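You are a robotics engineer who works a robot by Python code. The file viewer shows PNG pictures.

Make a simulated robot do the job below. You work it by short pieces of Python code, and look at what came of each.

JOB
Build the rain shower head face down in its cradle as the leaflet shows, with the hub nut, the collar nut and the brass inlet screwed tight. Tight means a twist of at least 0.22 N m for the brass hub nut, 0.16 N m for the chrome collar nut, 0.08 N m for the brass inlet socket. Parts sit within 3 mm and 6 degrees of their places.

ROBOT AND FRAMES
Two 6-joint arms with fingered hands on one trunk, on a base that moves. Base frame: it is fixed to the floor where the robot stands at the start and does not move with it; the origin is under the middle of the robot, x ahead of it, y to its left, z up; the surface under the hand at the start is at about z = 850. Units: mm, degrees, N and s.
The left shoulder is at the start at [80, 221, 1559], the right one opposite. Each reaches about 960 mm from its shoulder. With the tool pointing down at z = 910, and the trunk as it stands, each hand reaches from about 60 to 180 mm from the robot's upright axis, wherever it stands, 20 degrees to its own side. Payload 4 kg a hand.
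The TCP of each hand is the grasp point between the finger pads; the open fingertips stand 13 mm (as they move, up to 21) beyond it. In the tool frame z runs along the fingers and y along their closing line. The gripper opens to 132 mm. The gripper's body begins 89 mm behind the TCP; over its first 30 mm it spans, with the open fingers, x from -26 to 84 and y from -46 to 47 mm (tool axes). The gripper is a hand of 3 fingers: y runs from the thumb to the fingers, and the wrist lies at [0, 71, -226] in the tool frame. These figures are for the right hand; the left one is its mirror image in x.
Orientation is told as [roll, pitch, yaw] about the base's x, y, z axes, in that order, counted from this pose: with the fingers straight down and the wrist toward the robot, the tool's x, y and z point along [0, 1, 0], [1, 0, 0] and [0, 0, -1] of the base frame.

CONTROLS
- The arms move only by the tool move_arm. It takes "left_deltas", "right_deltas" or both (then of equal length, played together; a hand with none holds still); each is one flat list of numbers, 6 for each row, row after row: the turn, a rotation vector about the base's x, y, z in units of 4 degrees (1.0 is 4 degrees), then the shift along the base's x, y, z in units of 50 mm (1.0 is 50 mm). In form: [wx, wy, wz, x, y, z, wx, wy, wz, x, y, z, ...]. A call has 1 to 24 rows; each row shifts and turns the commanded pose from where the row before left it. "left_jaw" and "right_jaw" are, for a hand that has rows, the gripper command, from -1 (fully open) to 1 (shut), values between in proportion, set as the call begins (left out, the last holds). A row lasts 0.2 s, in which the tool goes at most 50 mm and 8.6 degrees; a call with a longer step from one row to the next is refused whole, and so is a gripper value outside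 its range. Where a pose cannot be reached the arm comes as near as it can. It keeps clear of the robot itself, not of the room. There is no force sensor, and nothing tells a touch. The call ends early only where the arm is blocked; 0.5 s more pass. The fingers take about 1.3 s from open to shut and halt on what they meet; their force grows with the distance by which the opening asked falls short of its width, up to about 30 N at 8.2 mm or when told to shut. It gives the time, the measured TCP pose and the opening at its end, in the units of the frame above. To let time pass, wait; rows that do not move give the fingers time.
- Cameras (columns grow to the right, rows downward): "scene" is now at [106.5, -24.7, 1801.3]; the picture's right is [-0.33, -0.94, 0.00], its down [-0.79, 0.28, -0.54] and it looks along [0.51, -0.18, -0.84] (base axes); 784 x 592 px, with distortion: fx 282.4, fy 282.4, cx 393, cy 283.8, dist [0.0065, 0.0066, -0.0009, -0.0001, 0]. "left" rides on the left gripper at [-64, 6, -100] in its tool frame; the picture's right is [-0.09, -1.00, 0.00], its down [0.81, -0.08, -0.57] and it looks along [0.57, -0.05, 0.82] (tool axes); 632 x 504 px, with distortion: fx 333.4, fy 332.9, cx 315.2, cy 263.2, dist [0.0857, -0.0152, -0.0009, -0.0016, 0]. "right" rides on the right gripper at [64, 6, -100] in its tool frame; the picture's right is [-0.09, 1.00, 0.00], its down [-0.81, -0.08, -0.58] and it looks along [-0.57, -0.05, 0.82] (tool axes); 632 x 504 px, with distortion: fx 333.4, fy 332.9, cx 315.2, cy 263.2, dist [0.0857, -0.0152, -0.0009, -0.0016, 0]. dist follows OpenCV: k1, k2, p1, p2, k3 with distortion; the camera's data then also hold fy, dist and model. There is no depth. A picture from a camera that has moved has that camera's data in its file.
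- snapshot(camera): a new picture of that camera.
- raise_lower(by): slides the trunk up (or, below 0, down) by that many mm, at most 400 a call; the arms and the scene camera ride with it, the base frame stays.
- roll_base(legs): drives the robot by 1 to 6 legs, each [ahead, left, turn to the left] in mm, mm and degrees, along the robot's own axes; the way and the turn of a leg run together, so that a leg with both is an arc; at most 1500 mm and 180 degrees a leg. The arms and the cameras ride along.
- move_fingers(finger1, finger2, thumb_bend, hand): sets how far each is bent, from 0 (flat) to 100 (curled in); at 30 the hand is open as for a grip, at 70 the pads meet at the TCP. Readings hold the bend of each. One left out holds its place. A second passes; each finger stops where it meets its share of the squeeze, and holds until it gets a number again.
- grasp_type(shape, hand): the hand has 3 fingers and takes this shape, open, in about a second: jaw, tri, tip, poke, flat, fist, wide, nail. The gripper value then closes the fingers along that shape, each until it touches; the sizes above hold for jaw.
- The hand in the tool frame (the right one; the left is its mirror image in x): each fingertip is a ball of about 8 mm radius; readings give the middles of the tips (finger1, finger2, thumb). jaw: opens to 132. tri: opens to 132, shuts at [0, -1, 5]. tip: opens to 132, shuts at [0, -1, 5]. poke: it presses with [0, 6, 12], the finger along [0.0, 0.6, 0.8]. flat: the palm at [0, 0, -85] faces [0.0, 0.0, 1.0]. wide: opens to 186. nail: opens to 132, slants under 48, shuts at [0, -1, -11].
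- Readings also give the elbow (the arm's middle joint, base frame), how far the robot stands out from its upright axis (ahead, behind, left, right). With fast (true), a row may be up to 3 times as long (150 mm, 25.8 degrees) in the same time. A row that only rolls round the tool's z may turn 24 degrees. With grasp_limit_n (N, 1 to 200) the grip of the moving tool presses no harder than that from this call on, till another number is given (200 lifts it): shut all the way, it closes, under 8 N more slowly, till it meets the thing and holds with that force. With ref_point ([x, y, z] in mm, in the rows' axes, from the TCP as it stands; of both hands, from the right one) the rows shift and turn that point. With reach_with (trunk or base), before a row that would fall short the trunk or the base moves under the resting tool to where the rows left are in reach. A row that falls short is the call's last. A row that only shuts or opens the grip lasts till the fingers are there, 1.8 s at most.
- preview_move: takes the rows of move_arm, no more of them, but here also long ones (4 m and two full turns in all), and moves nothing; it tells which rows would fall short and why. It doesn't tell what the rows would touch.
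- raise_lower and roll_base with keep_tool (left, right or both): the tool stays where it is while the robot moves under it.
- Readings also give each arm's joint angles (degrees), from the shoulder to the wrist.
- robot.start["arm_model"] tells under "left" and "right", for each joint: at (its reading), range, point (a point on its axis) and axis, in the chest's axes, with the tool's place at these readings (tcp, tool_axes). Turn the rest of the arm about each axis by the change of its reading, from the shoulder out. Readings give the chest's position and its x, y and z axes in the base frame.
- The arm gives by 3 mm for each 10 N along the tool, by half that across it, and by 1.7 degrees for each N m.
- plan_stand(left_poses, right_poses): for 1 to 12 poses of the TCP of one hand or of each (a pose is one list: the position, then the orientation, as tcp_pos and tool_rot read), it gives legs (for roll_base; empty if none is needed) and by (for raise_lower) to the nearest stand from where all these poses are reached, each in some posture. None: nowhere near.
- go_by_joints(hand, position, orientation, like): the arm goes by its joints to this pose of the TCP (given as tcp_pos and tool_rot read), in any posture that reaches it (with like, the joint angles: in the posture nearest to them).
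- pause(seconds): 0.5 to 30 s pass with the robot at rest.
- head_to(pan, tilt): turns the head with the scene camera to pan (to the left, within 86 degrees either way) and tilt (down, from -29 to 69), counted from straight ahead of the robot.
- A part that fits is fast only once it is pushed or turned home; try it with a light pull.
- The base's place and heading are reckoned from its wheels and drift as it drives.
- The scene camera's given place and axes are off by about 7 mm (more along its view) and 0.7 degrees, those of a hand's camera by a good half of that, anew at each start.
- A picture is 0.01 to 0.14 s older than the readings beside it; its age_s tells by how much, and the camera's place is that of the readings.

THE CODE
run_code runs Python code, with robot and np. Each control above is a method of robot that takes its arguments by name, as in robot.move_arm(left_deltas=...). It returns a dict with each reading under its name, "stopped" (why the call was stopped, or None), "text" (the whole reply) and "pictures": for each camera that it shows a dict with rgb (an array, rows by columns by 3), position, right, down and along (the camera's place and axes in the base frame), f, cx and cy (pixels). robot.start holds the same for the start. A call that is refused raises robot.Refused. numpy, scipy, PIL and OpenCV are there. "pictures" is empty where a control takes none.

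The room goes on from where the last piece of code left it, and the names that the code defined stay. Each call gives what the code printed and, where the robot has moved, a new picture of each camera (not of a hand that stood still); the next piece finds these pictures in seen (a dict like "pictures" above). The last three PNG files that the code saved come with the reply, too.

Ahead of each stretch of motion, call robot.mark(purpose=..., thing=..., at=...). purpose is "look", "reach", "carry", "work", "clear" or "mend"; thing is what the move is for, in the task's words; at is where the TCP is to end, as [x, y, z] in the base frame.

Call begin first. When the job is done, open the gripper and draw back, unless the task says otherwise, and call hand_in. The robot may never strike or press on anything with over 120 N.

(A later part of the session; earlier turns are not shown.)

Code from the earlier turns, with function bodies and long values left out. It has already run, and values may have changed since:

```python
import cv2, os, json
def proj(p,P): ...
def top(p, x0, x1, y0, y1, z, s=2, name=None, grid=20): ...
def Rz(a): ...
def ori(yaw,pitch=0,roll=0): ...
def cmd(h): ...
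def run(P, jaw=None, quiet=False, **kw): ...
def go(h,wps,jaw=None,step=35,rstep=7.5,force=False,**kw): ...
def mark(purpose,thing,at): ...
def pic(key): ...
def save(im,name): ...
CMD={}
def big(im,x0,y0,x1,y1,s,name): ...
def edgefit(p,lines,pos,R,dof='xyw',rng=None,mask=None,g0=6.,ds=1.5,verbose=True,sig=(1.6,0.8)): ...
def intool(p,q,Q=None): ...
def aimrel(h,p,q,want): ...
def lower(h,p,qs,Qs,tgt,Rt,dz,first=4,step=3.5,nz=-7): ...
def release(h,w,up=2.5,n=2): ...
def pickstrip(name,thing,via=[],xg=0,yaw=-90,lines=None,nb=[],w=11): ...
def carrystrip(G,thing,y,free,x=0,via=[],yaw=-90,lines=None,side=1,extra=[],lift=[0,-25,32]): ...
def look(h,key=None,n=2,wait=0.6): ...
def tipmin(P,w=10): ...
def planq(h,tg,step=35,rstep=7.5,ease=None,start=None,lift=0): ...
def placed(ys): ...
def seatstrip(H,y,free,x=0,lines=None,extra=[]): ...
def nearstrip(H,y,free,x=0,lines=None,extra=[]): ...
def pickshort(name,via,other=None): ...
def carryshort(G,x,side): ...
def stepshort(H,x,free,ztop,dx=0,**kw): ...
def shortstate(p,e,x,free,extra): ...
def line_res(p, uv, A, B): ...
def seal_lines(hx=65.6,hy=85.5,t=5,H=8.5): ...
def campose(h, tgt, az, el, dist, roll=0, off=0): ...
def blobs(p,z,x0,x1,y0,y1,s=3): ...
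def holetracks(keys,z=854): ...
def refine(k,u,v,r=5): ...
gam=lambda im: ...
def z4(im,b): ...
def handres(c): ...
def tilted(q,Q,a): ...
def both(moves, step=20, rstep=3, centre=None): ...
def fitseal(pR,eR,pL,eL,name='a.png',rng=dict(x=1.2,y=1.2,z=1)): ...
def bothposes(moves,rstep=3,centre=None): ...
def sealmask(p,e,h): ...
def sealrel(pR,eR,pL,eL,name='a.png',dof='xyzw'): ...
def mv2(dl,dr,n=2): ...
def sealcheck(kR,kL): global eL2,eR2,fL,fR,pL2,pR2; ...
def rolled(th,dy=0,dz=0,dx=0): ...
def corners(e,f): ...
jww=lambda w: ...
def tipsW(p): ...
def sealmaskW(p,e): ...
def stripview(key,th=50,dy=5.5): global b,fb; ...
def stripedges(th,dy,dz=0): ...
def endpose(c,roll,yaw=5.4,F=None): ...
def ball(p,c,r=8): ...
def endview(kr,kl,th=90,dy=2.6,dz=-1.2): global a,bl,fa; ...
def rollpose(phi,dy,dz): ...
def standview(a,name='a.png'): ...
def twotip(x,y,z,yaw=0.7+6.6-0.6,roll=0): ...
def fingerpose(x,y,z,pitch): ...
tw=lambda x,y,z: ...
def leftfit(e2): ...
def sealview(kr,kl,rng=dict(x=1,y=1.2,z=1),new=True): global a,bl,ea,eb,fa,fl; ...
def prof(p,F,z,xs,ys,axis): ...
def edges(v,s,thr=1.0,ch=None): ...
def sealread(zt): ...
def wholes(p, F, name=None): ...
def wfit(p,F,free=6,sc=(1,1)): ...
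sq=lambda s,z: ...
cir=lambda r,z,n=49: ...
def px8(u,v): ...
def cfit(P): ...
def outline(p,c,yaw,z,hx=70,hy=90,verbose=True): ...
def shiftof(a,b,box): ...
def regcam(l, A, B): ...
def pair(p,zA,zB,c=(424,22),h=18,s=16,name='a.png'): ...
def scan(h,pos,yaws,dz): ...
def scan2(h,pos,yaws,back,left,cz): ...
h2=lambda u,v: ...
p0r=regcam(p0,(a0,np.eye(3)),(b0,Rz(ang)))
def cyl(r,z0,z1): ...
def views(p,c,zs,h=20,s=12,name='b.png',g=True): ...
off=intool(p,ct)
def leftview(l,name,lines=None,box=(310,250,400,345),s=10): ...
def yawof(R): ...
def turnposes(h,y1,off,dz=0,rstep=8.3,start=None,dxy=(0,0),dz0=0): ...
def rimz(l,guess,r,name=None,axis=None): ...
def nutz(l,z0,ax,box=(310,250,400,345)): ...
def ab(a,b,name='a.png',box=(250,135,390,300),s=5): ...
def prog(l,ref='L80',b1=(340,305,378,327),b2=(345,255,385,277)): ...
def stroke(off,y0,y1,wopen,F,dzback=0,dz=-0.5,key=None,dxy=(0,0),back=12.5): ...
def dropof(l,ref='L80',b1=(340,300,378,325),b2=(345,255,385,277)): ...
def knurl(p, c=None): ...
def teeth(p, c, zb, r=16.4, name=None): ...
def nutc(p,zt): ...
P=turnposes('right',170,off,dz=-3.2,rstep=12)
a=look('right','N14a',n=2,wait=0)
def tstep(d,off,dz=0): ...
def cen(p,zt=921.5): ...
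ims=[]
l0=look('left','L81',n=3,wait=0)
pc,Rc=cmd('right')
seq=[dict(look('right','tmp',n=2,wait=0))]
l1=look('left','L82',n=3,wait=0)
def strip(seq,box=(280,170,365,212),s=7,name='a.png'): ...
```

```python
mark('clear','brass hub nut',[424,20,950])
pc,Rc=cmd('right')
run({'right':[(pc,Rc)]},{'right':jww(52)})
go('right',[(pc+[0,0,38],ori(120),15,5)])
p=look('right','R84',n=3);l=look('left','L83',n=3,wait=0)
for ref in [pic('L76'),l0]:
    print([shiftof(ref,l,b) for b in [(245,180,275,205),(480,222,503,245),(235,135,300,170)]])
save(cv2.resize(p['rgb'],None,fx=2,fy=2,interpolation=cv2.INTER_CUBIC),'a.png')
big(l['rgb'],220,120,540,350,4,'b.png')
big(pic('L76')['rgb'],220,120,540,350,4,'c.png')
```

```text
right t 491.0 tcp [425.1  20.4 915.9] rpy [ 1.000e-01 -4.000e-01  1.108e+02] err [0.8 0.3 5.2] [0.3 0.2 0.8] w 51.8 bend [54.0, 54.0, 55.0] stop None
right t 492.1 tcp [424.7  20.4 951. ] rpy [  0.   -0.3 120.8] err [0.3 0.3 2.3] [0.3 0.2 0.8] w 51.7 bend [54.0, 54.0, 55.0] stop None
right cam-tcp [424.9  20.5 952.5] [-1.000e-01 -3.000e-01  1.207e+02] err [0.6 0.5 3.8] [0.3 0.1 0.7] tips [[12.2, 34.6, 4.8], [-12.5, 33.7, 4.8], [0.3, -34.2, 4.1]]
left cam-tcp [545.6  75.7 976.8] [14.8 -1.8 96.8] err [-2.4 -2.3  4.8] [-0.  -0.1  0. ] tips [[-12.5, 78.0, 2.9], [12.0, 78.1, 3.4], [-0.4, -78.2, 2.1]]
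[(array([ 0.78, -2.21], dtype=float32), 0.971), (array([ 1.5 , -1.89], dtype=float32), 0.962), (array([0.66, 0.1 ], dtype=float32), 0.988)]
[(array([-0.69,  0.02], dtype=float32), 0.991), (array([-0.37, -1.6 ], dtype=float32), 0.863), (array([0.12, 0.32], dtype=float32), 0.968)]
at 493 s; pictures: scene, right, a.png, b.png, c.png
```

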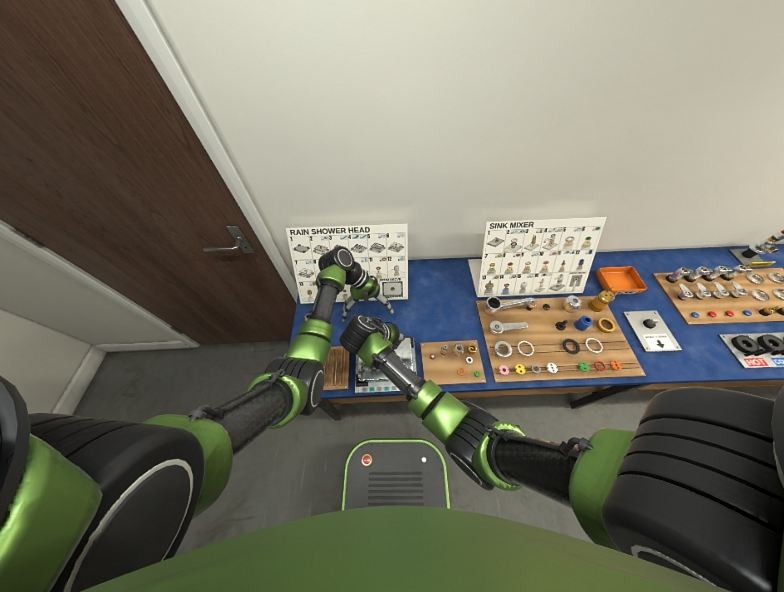

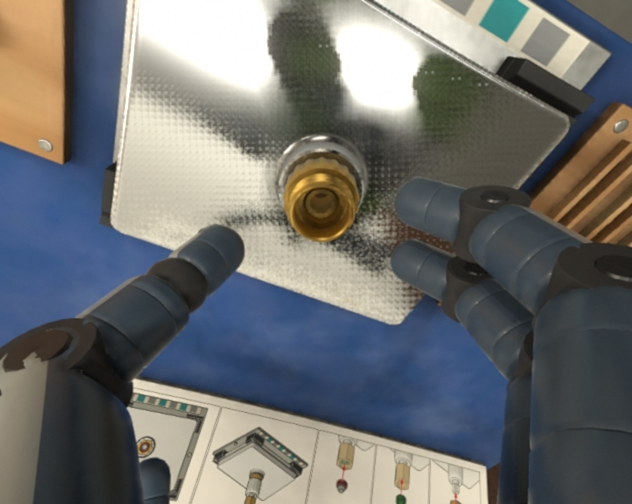

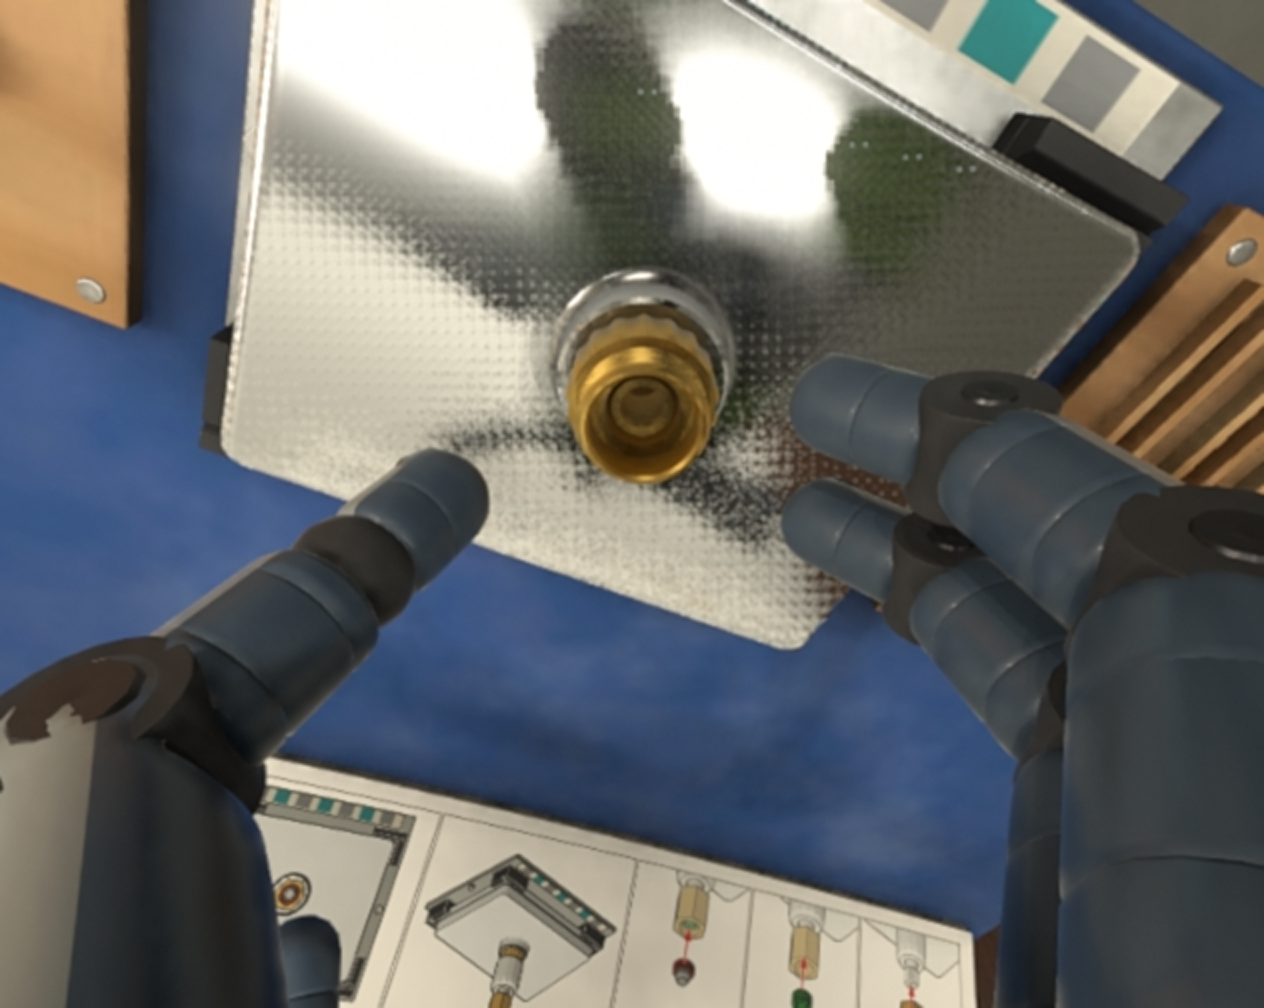

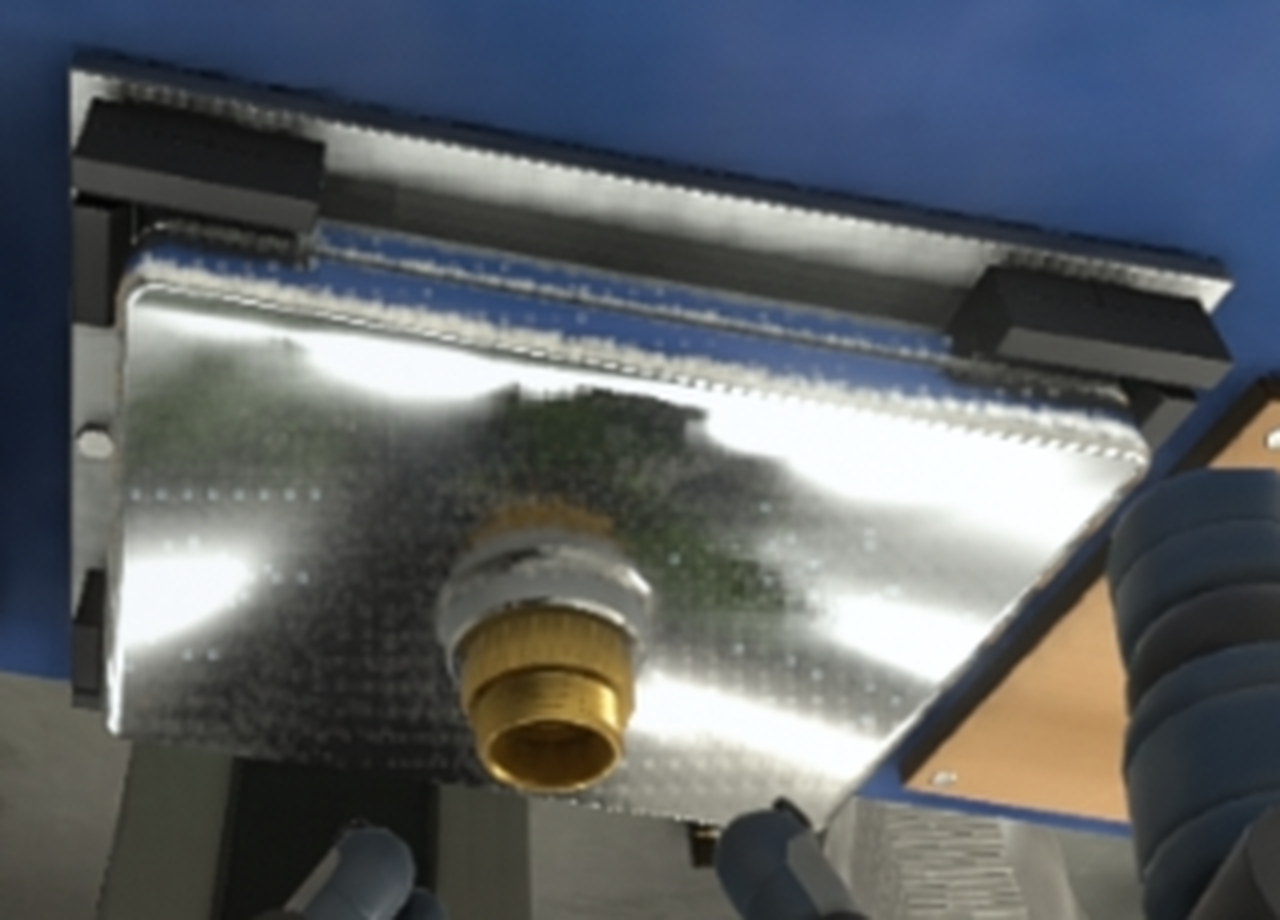

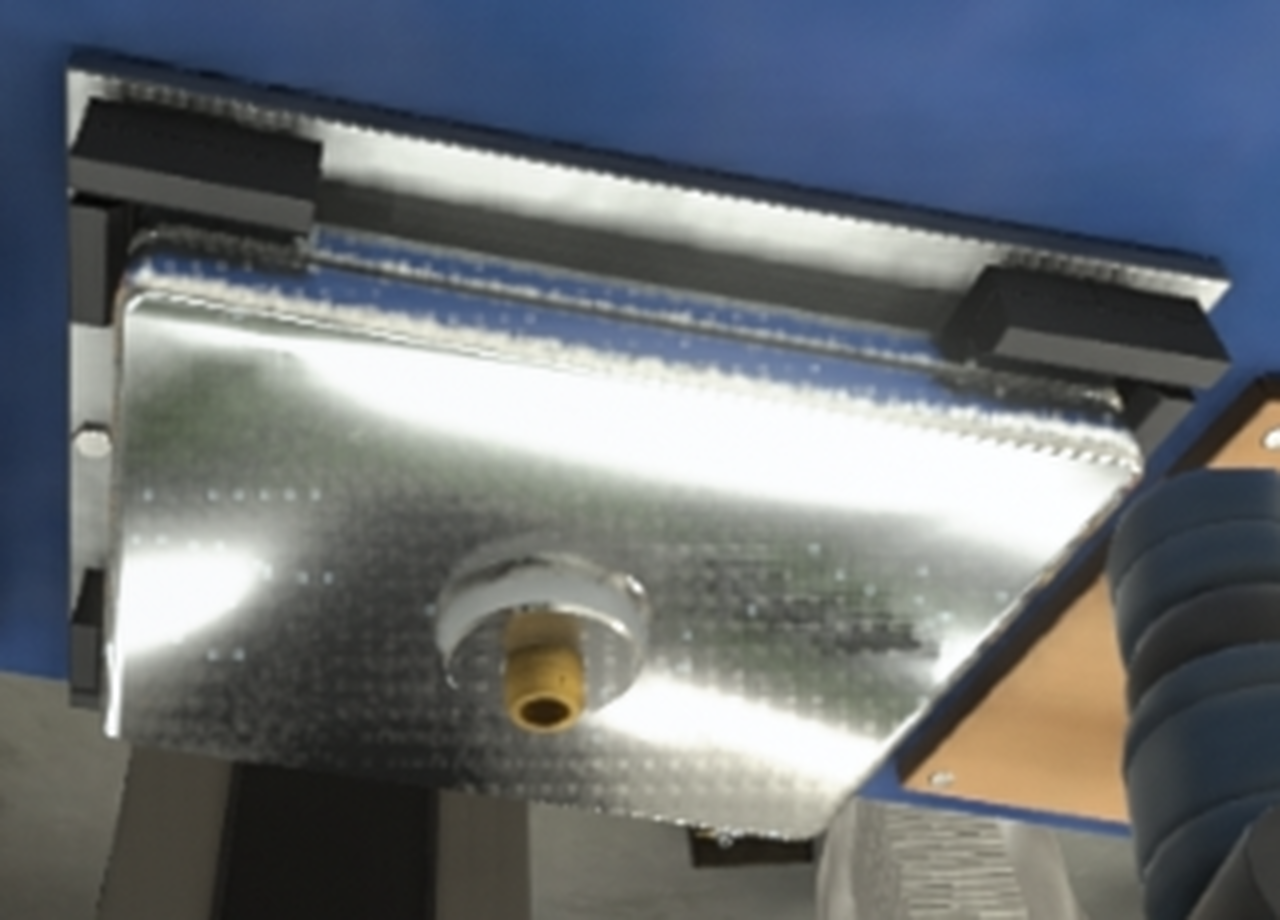

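```python
CMD['right']=(CMD['right'][0]+np.array([0,0,2.7]),Rz(0.75)@CMD['right'][1]);print(cmd('right')[0],yawof(cmd('right')[1]))
p=pic('R84');views(p,(424,22),[921.5,912.5],h=20,s=14,name='c.png',g=False)
def V(p,c,z,h=18,s=10): return top(p,c[0]-h,c[0]+h,c[1]-h,c[1]+h,z,s=s,grid=5)
r1=np.hstack([V(pic('R75'),(418,-265),866.4),V(pic('R76'),(418,-265),866.4),V(pic('R76'),(418,-265),857),V(p0r,(418,-265),866.4)])
r2=np.hstack([V(pic('R75'),(382,-231),861),V(pic('R76'),(382,-231),861),V(pic('R77'),(382,-231),861),V(p0r,(382,-231),861)])
r3=np.hstack([V(pic('R75'),(371,-283),863.5),V(p0r,(371,-283),863.5),V(pic('R75'),(454,-278),883),V(p0r,(454,-278),883)])
save(np.vstack([r1,r2,r3]),'a.png')
r1=np.hstack([V(pic('R75'),(454,-231),890,h=24,s=7.5),V(p0r,(454,-231),890,h=24,s=7.5),V(pic('R75'),(454,-231),857,h=24,s=7.5),V(p0r,(454,-231),857,h=24,s=7.5)])
r2=np.hstack([V(pic('R75'),(453,-180),908),V(pic('R77'),(453,-180),908),V(p0r,(453,-180),908),V(p0r,(453,-180),872)])
r3=np.hstack([V(pic('R75'),(433,-138),861),V(pic('R77'),(433,-138),861),V(p0r,(433,-138),861),V(p0r,(433,-138),868)])
save(np.vstack([r1,r2,r3]),'b.png')
```

```text
[424.33943285  20.06950411 951.4       ] 120.74999999999997
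at 493 s; pictures: c.png, a.png, b.png
```

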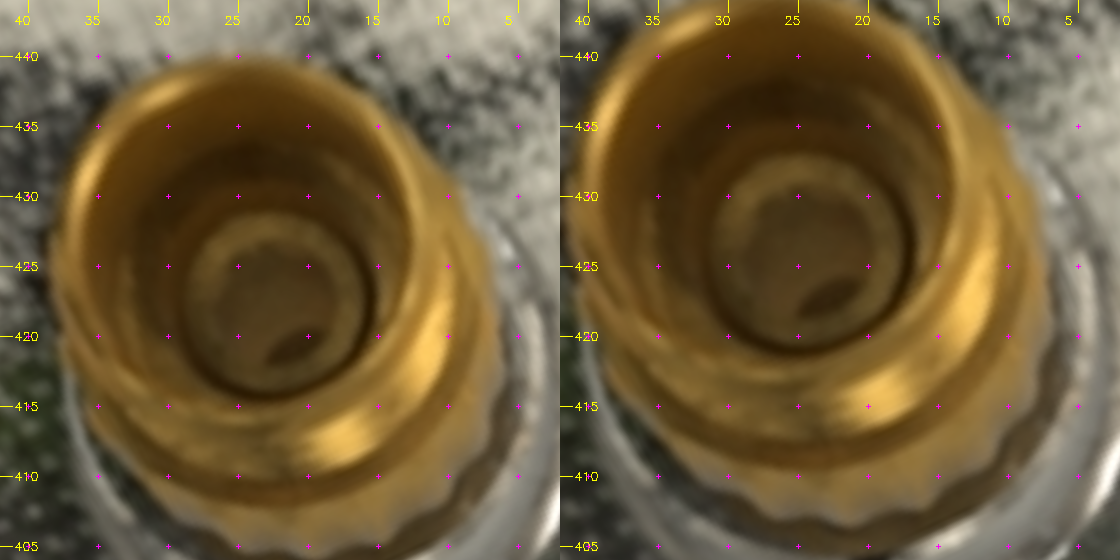

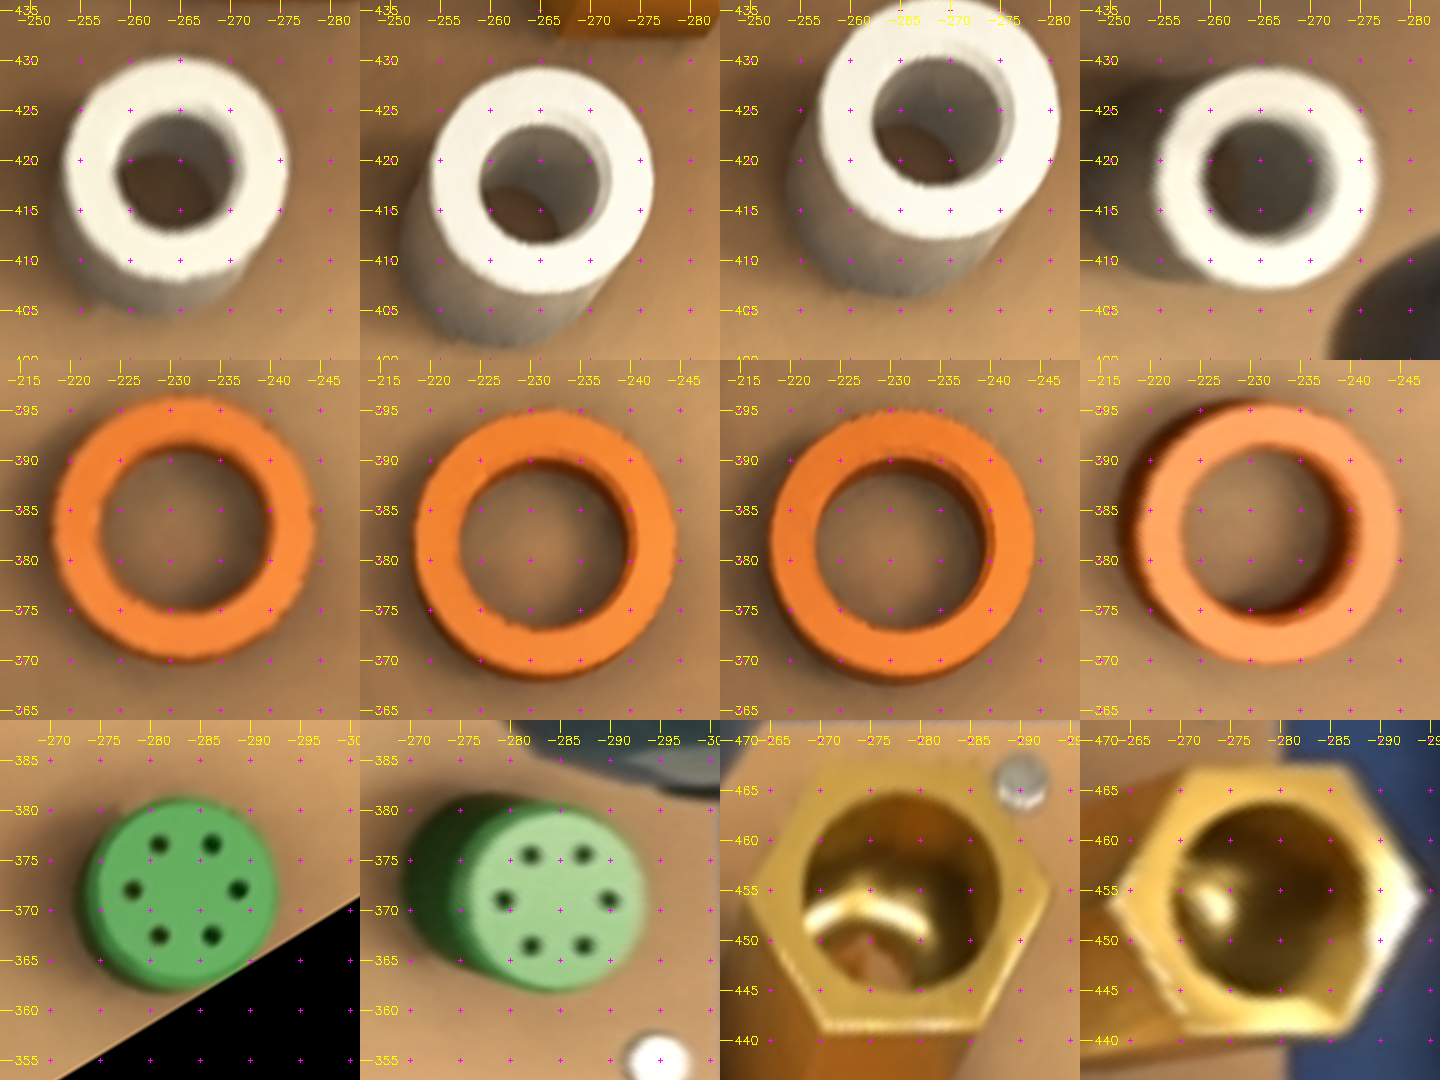

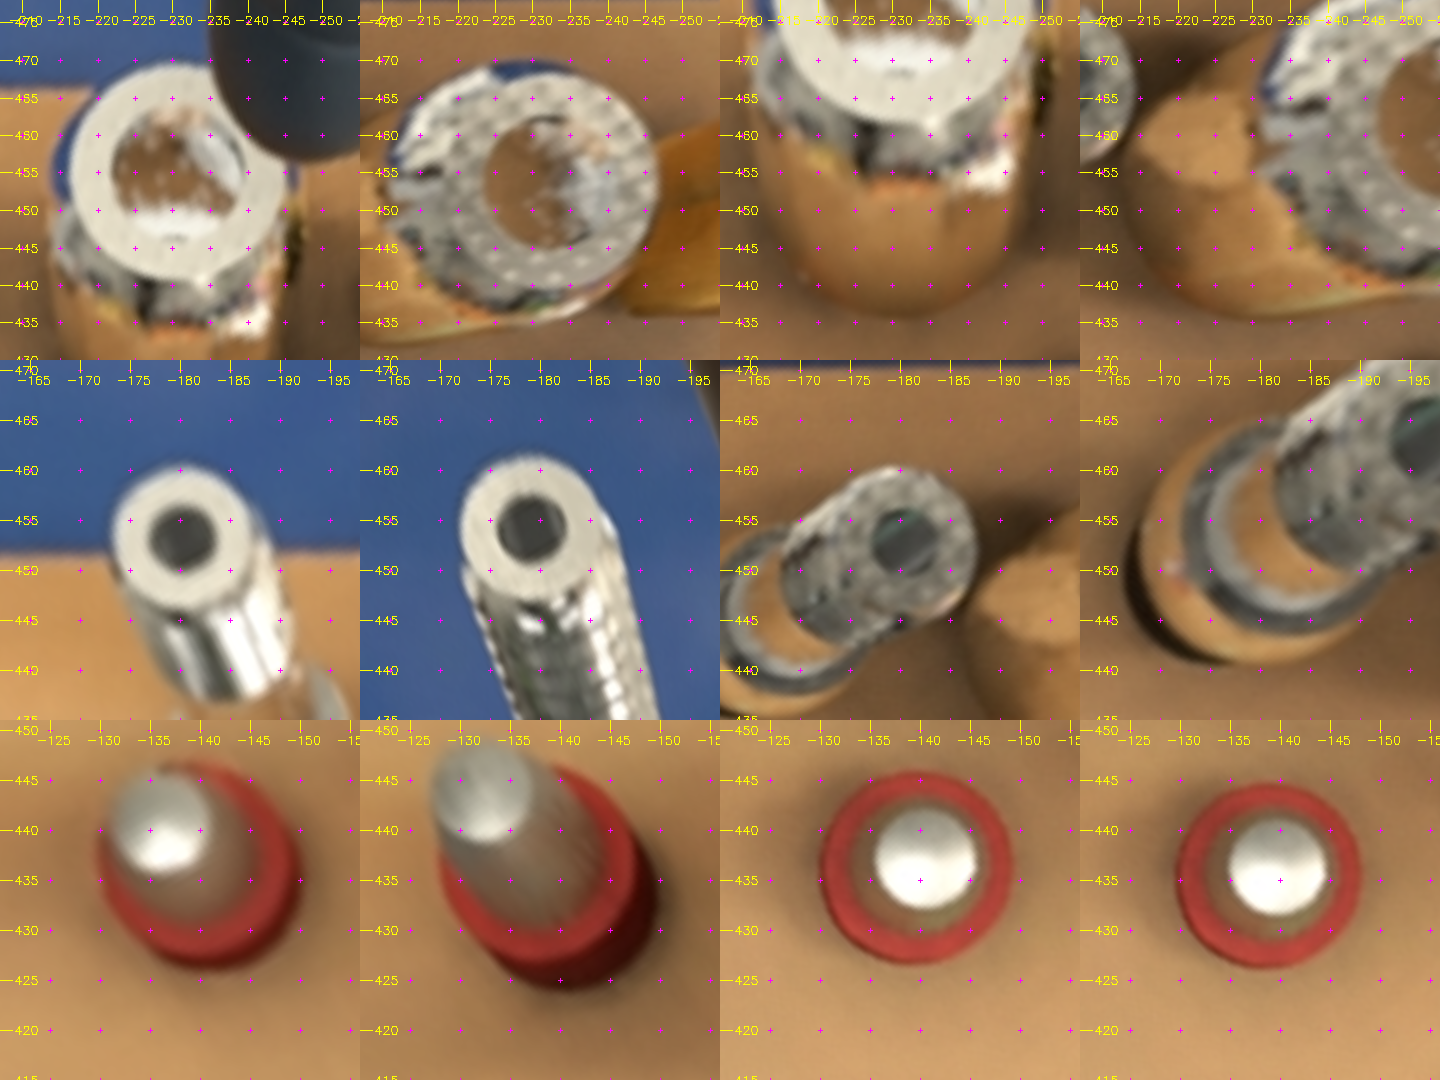

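```python
R=ori(108)
t=np.array([417.8,-264.8,0])-R@np.array([0,2.3,0])-[0.5,0.5,0];t[2]=888
mark('reach','white seat bushing',[t[0],t[1],871])
go('right',[(np.array([415,-60,962.]),ori(116),40,5),(np.array([410,-220,950.]),ori(109),42,5),(t+[-1,3,32],R,28,5),(t,R,16,5)],jaw=jww(30))
p=look('right','R85',n=3)
save(cv2.resize(p['rgb'],None,fx=2,fy=2,interpolation=cv2.INTER_CUBIC),'a.png')
views(p,(418,-265),[857,867],h=18,s=14,g=False)
```

```text
right t 496.2 tcp [ 419.5 -269.6  889. ] rpy [-2.000e-01 -1.000e-01  1.081e+02] err [ 1.5 -2.1  1. ] [ 0.2 -0.2  0.1] w 31.4 bend [61.0, 61.0, 60.0] stop None
right cam-tcp [ 419.8 -267.6  887.7] [-1.00e-01 -1.00e-01  1.08e+02] err [ 1.7 -0.1 -0.3] [ 0.2 -0.1  0. ] tips [[11.8, 22.8, 5.9], [-12.5, 22.5, 4.7], [-0.4, -23.7, 3.9]]
at 497 s; pictures: scene, right, a.png, b.png
```

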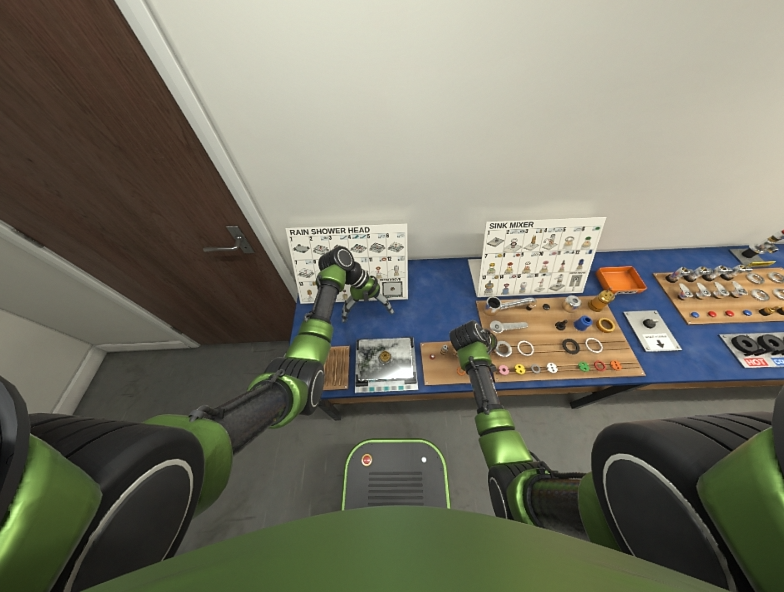

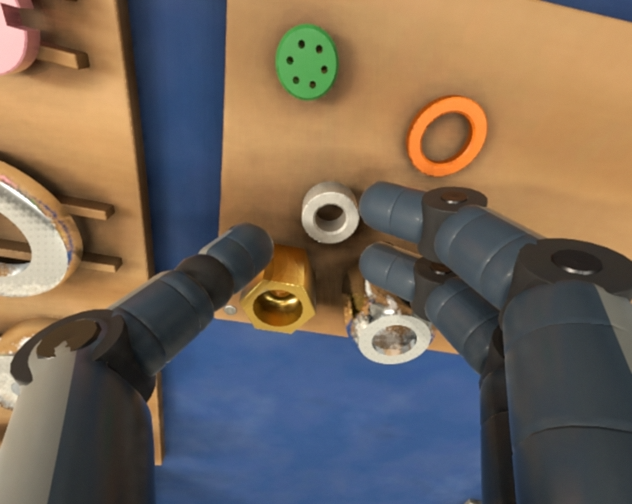

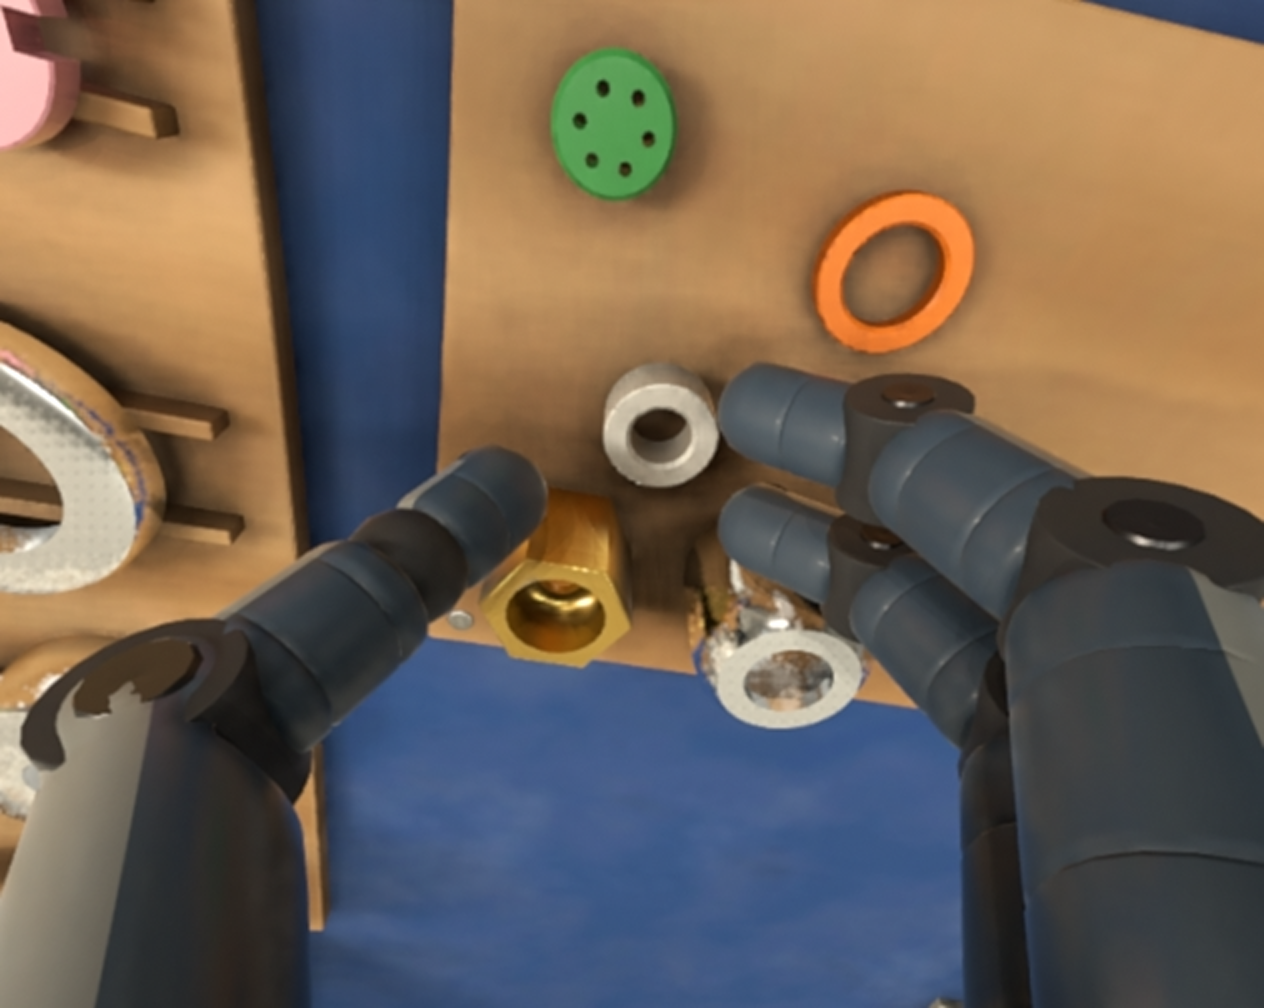

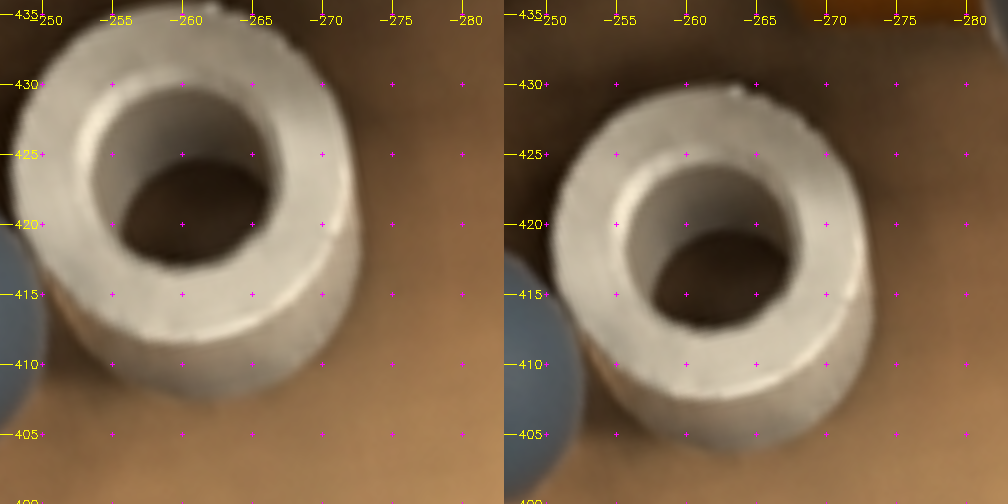

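```python
t=aimrel('right',p,np.array([418.6,-261.7,857.]),[0,2.3,14.3]);print(t)
pc,Rc=cmd('right')
go('right',[(np.array([t[0],t[1],pc[2]-5]),R,6,5),(t,R,7,5)])
p=look('right','R86',n=3)
views(p,(418,-262),[857,867],h=18,s=14,g=False)
def circfit(p,c,z,r,rng=2.5,ch=None,arc=None,thr=0):
    A=np.radians(np.arange(0,360,6));rr=np.arange(r-rng,r+rng,0.1)
    W=np.stack([c[0]+np.outer(rr,np.cos(A)),c[1]+np.outer(rr,np.sin(A)),np.full((len(rr),len(A)),float(z))],-1)
    uv=proj(p,W).astype(np.float32);im=cv2.remap(p['rgb'].astype(np.float32),uv[...,0],uv[...,1],cv2.INTER_CUBIC)
    g=im.mean(2) if ch is None else ch(im)
    d=np.abs(np.gradient(cv2.GaussianBlur(g,(1,9),0,sigmaY=2),axis=0));i=d.argmax(0);w=d.max(0)
    P=np.c_[c[0]+rr[i]*np.cos(A),c[1]+rr[i]*np.sin(A)];ok=(i>0)&(i<len(rr)-1)&(w>thr)
    if arc is not None: ok&=np.cos(A-np.radians(arc[0]))>np.cos(np.radians(arc[1]))
    for it in range(5):
        Q=P[ok];M=np.c_[2*Q,np.ones(len(Q))];s=np.linalg.lstsq(M,(Q**2).sum(1),rcond=None)[0];R_=np.sqrt(s[2]+s[0]**2+s[1]**2)
        e=np.abs(np.linalg.norm(P-s[:2],axis=1)-R_);ok&=e<max(0.3,2*np.median(e[ok]))
    return np.array([s[0],s[1],z]),round(2*R_,2),int(ok.sum())
c=circfit(p,(418.6,-261.7),867,11.15);print(c,intool(p,c[0]))
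```

```text
[ 417.53964478 -263.81568589  871.54676684]
right t 497.9 tcp [ 418.9 -263.5  872.7] rpy [-2.000e-01 -1.000e-01  1.081e+02] err [1.4 0.3 1.2] [ 0.2 -0.2  0.1] w 31.4 bend [61.0, 61.0, 60.0] stop None
right cam-tcp [ 419.7 -264.2  872.7] [-1.00e-01 -1.00e-01  1.08e+02] err [ 2.1 -0.4  1.2] [ 0.1 -0.1  0. ] tips [[11.8, 22.8, 5.9], [-12.5, 22.5, 4.7], [-0.4, -23.7, 3.9]]
(array([ 419.09866865, -262.85609416,  867.        ]), np.float64(22.46), 57) [0.13688042 1.41189109 5.72549171]
at 499 s; pictures: scene, right, b.png
```

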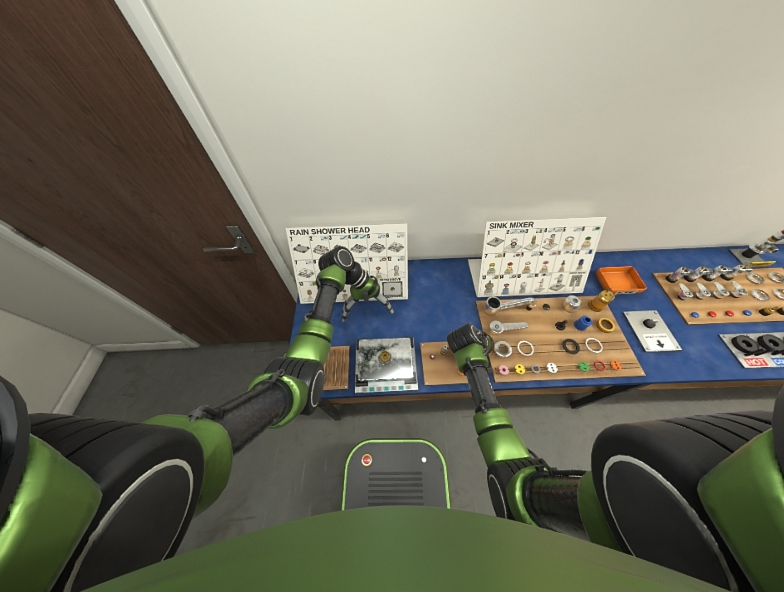

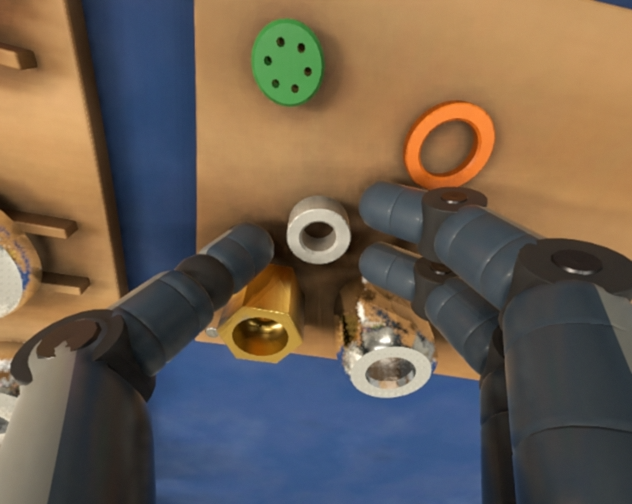

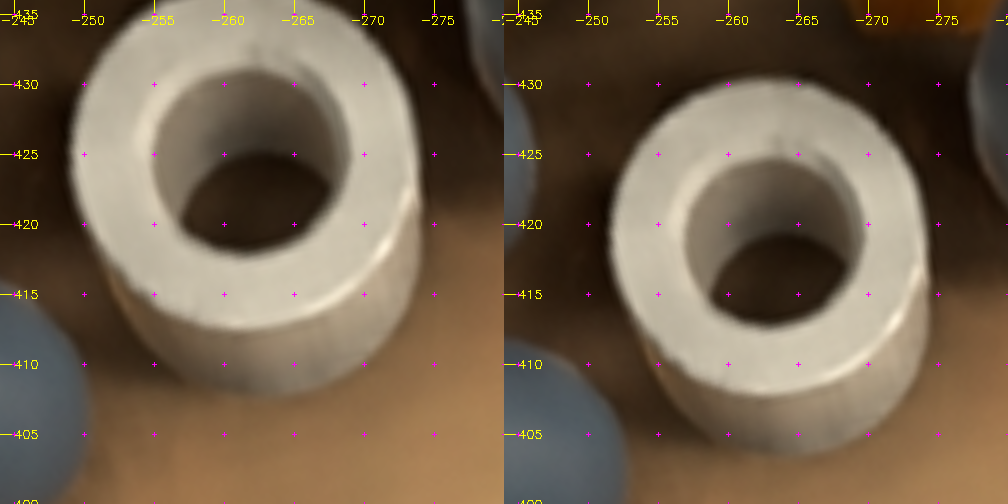

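```python
pc,Rc=cmd('right')
go('right',[(pc+[0,-0.3,-1.6],Rc,9,5)])
pc,Rc=cmd('right')
go('right',[(pc,Rc,9,5)],jaw=1,grasp_limit_n=6)
mark('carry','white seat bushing',[425,22,935])
go('right',[(pc+[0,0,20],Rc,7,5)])
p=look('right','R87',n=3)
big(p['rgb'],230,160,430,300,6,'a.png')
zt=p['tool'][0][2]-4.5;c=circfit(p,(p['tool'][0]+p['tool'][1]@[0,2,0])[:2],zt,11.15,rng=3);print(c,intool(p,c[0]))
```

```text
right t 499.0 tcp [ 418.2 -264.   873.4] rpy [-2.000e-01 -1.000e-01  1.081e+02] err [0.6 0.1 3.5] [ 0.2 -0.2  0.1] w 31.4 bend [61.0, 61.0, 60.0] stop None
right t 499.8 tcp [ 418.5 -264.1  873.5] rpy [ -0.2   0.  108.1] err [ 0.9 -0.   3.6] [ 0.1 -0.2  0.1] w 18.1 bend [65.0, 66.0, 64.0] stop None
right t 500.8 tcp [ 418.6 -263.9  888.3] rpy [-2.000e-01 -1.000e-01  1.081e+02] err [ 1.1  0.3 -1.6] [ 0.2 -0.2  0.1] w 14.0 bend [65.0, 68.0, 65.0] stop None
right cam-tcp [ 419.6 -265.1  889.8] [-3.000e-01 -1.000e-01  1.081e+02] err [ 2.1 -1.  -0.2] [ 0.2 -0.2  0.1] tips [[11.5, 15.4, 6.4], [-12.4, 11.8, 4.0], [0.3, -16.0, 3.4]]
(array([ 417.83935368, -263.5647917 ,  885.28113355]), np.float64(22.86), 29) [1.21987724 2.00896056 4.49785199]
at 501 s; pictures: scene, right, a.png
```

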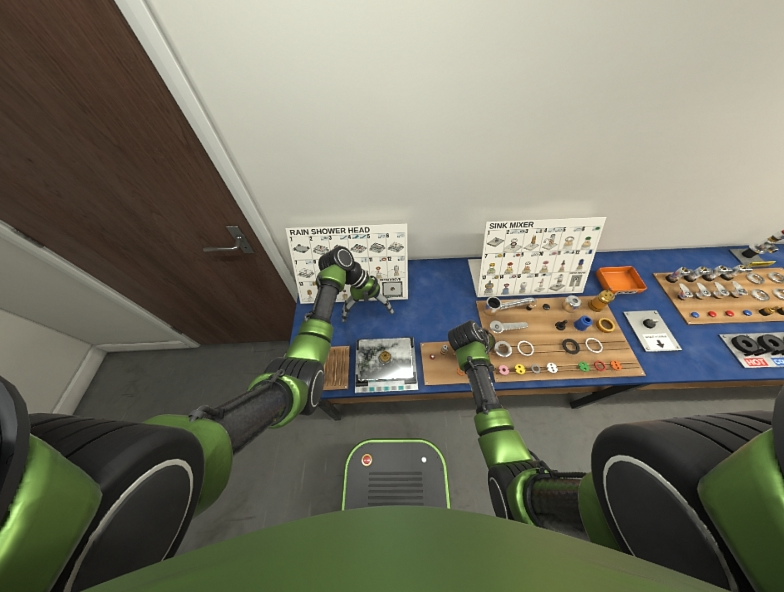

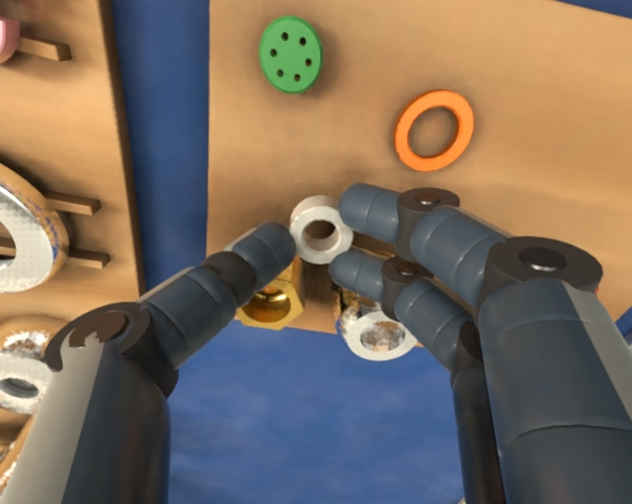

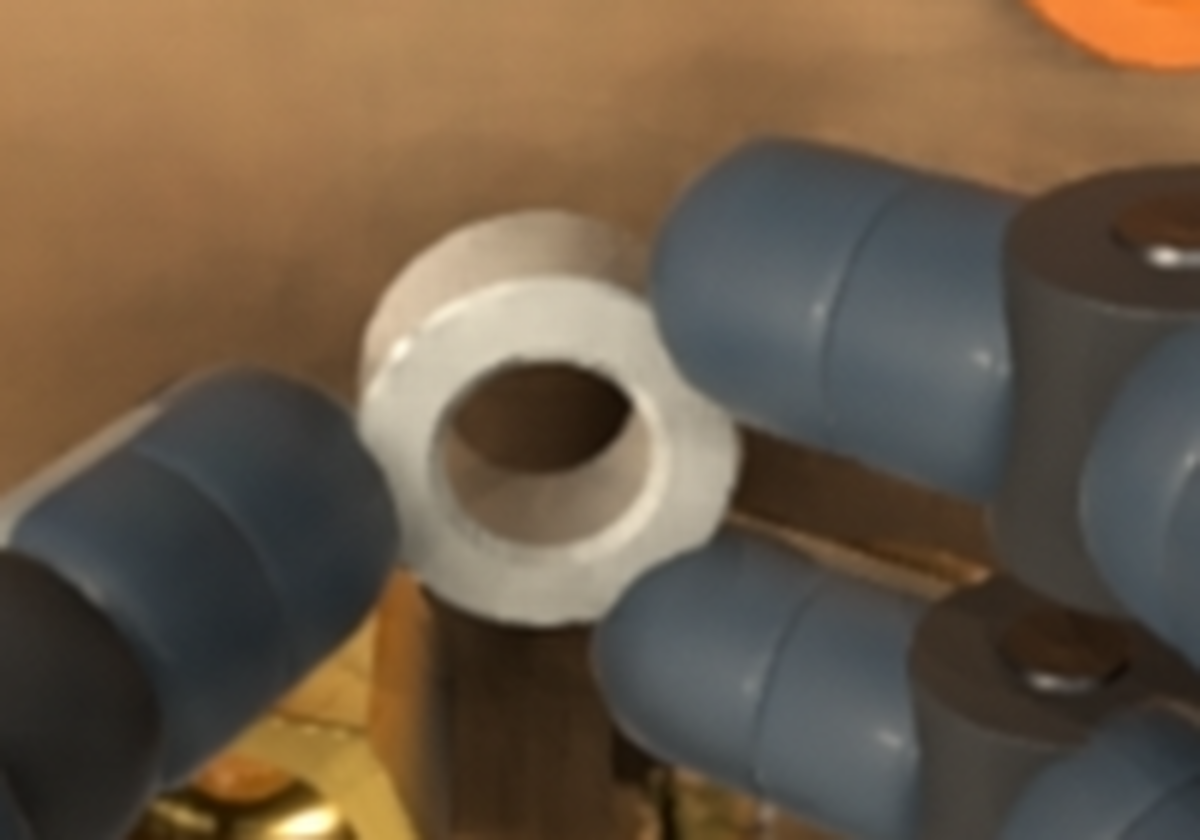

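```python
p2=look('right','R88',n=3,wait=1.0)
print(shiftof(p,p2,(298,205,340,255)))
c=circfit(p2,c[0][:2],p2['tool'][0][2]-5.5,6.1,rng=1.5);print(c,intool(p2,c[0]))
views(p2,c[0],[p2['tool'][0][2]-15.5,p2['tool'][0][2]-5.5],h=16,s=16,g=False)
```

```text
right cam-tcp [ 419.6 -265.1  889.7] [-3.000e-01 -1.000e-01  1.081e+02] err [ 2.1 -1.  -0.3] [ 0.2 -0.2  0.1] tips [[11.5, 15.4, 6.4], [-12.5, 11.5, 5.2], [0.3, -16.0, 3.4]]
(array([-0.1 , -0.09], dtype=float32), 0.996)
(array([ 417.97806049, -263.42284926,  884.17300932]), np.float64(12.59), 51) [1.03548297 2.09606548 5.49903272]
at 502 s; pictures: scene, b.png
```

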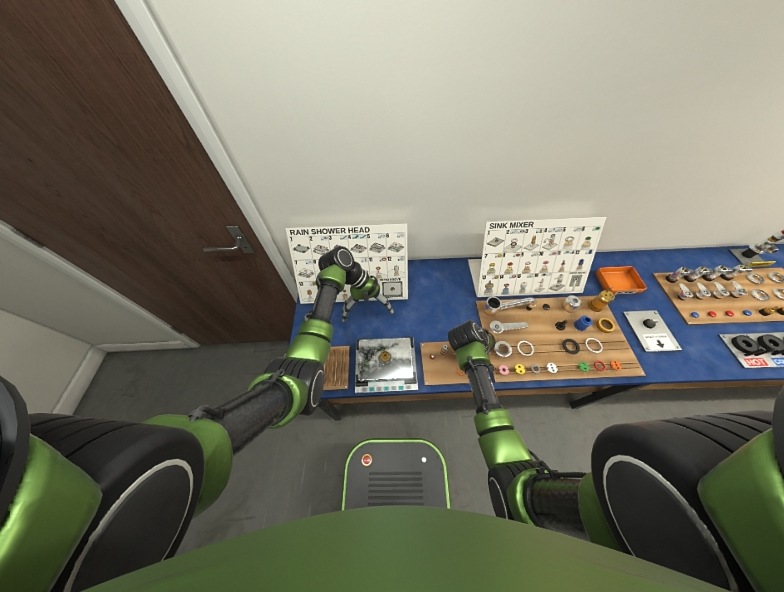

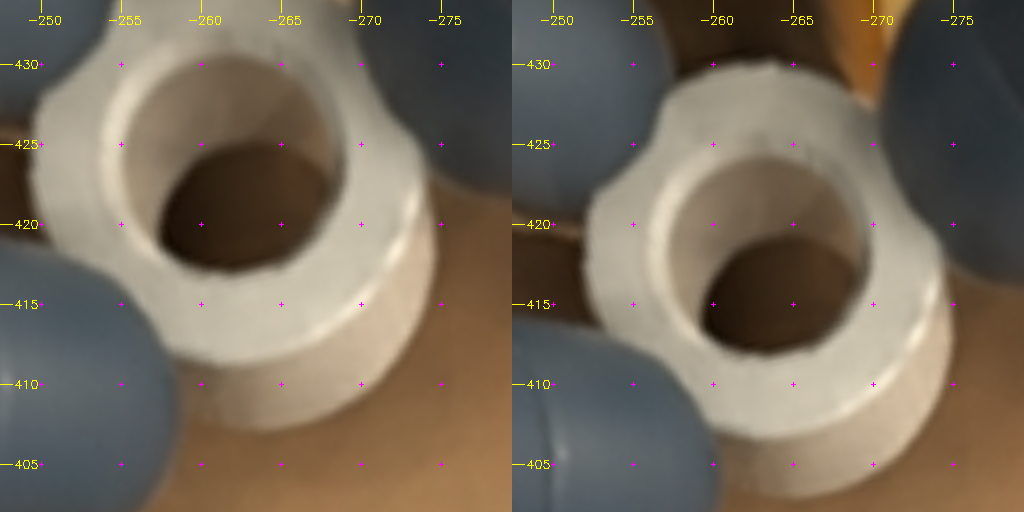

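```python
off=np.array([0.8,2.1]);Rf=ori(125)
tg=np.array([426,23.5,0])-Rf@np.array([off[0],off[1],0])-[0.8,0.3,0];tg[2]=942
go('right',[(np.array([416,-255,920.]),ori(108),16,5),(np.array([412,-200,945.]),ori(112),30,5),(np.array([422,-30,955.]),ori(123),38,5),(tg+[0,-6,8],Rf,25,5),(tg,Rf,6,5)])
p=look('right','R89',n=3);l=look('left','L84',n=3,wait=0)
print(shiftof(p2,p,(298,205,340,255)))
big(p['rgb'],240,130,410,290,6,'a.png')
big(l['rgb'],310,260,405,360,10,'b.png')
```

```text
right t 505.8 tcp [427.8  21.9 942.8] rpy [-1.000e-01 -3.000e-01  1.249e+02] err [ 0.8 -0.   0.8] [ 0.3  0.1 -0.1] w 14.1 bend [66.0, 68.0, 65.0] stop None
right cam-tcp [429.7  21.2 942.8] [-1.000e-01 -2.000e-01  1.249e+02] err [ 2.7 -0.7  0.8] [ 0.2  0.  -0.1] tips [[11.8, 14.8, 5.7], [-12.1, 12.1, 4.6], [0.5, -17.0, 3.7]]
left cam-tcp [545.7  75.7 976.8] [14.8 -1.8 96.8] err [-2.3 -2.3  4.8] [-0.  -0.1  0. ] tips [[-12.5, 78.0, 2.9], [12.0, 78.1, 3.4], [-0.4, -78.2, 2.1]]
(array([-1.27,  0.82], dtype=float32), 0.963)
at 506 s; pictures: scene, right, a.png, b.png
```

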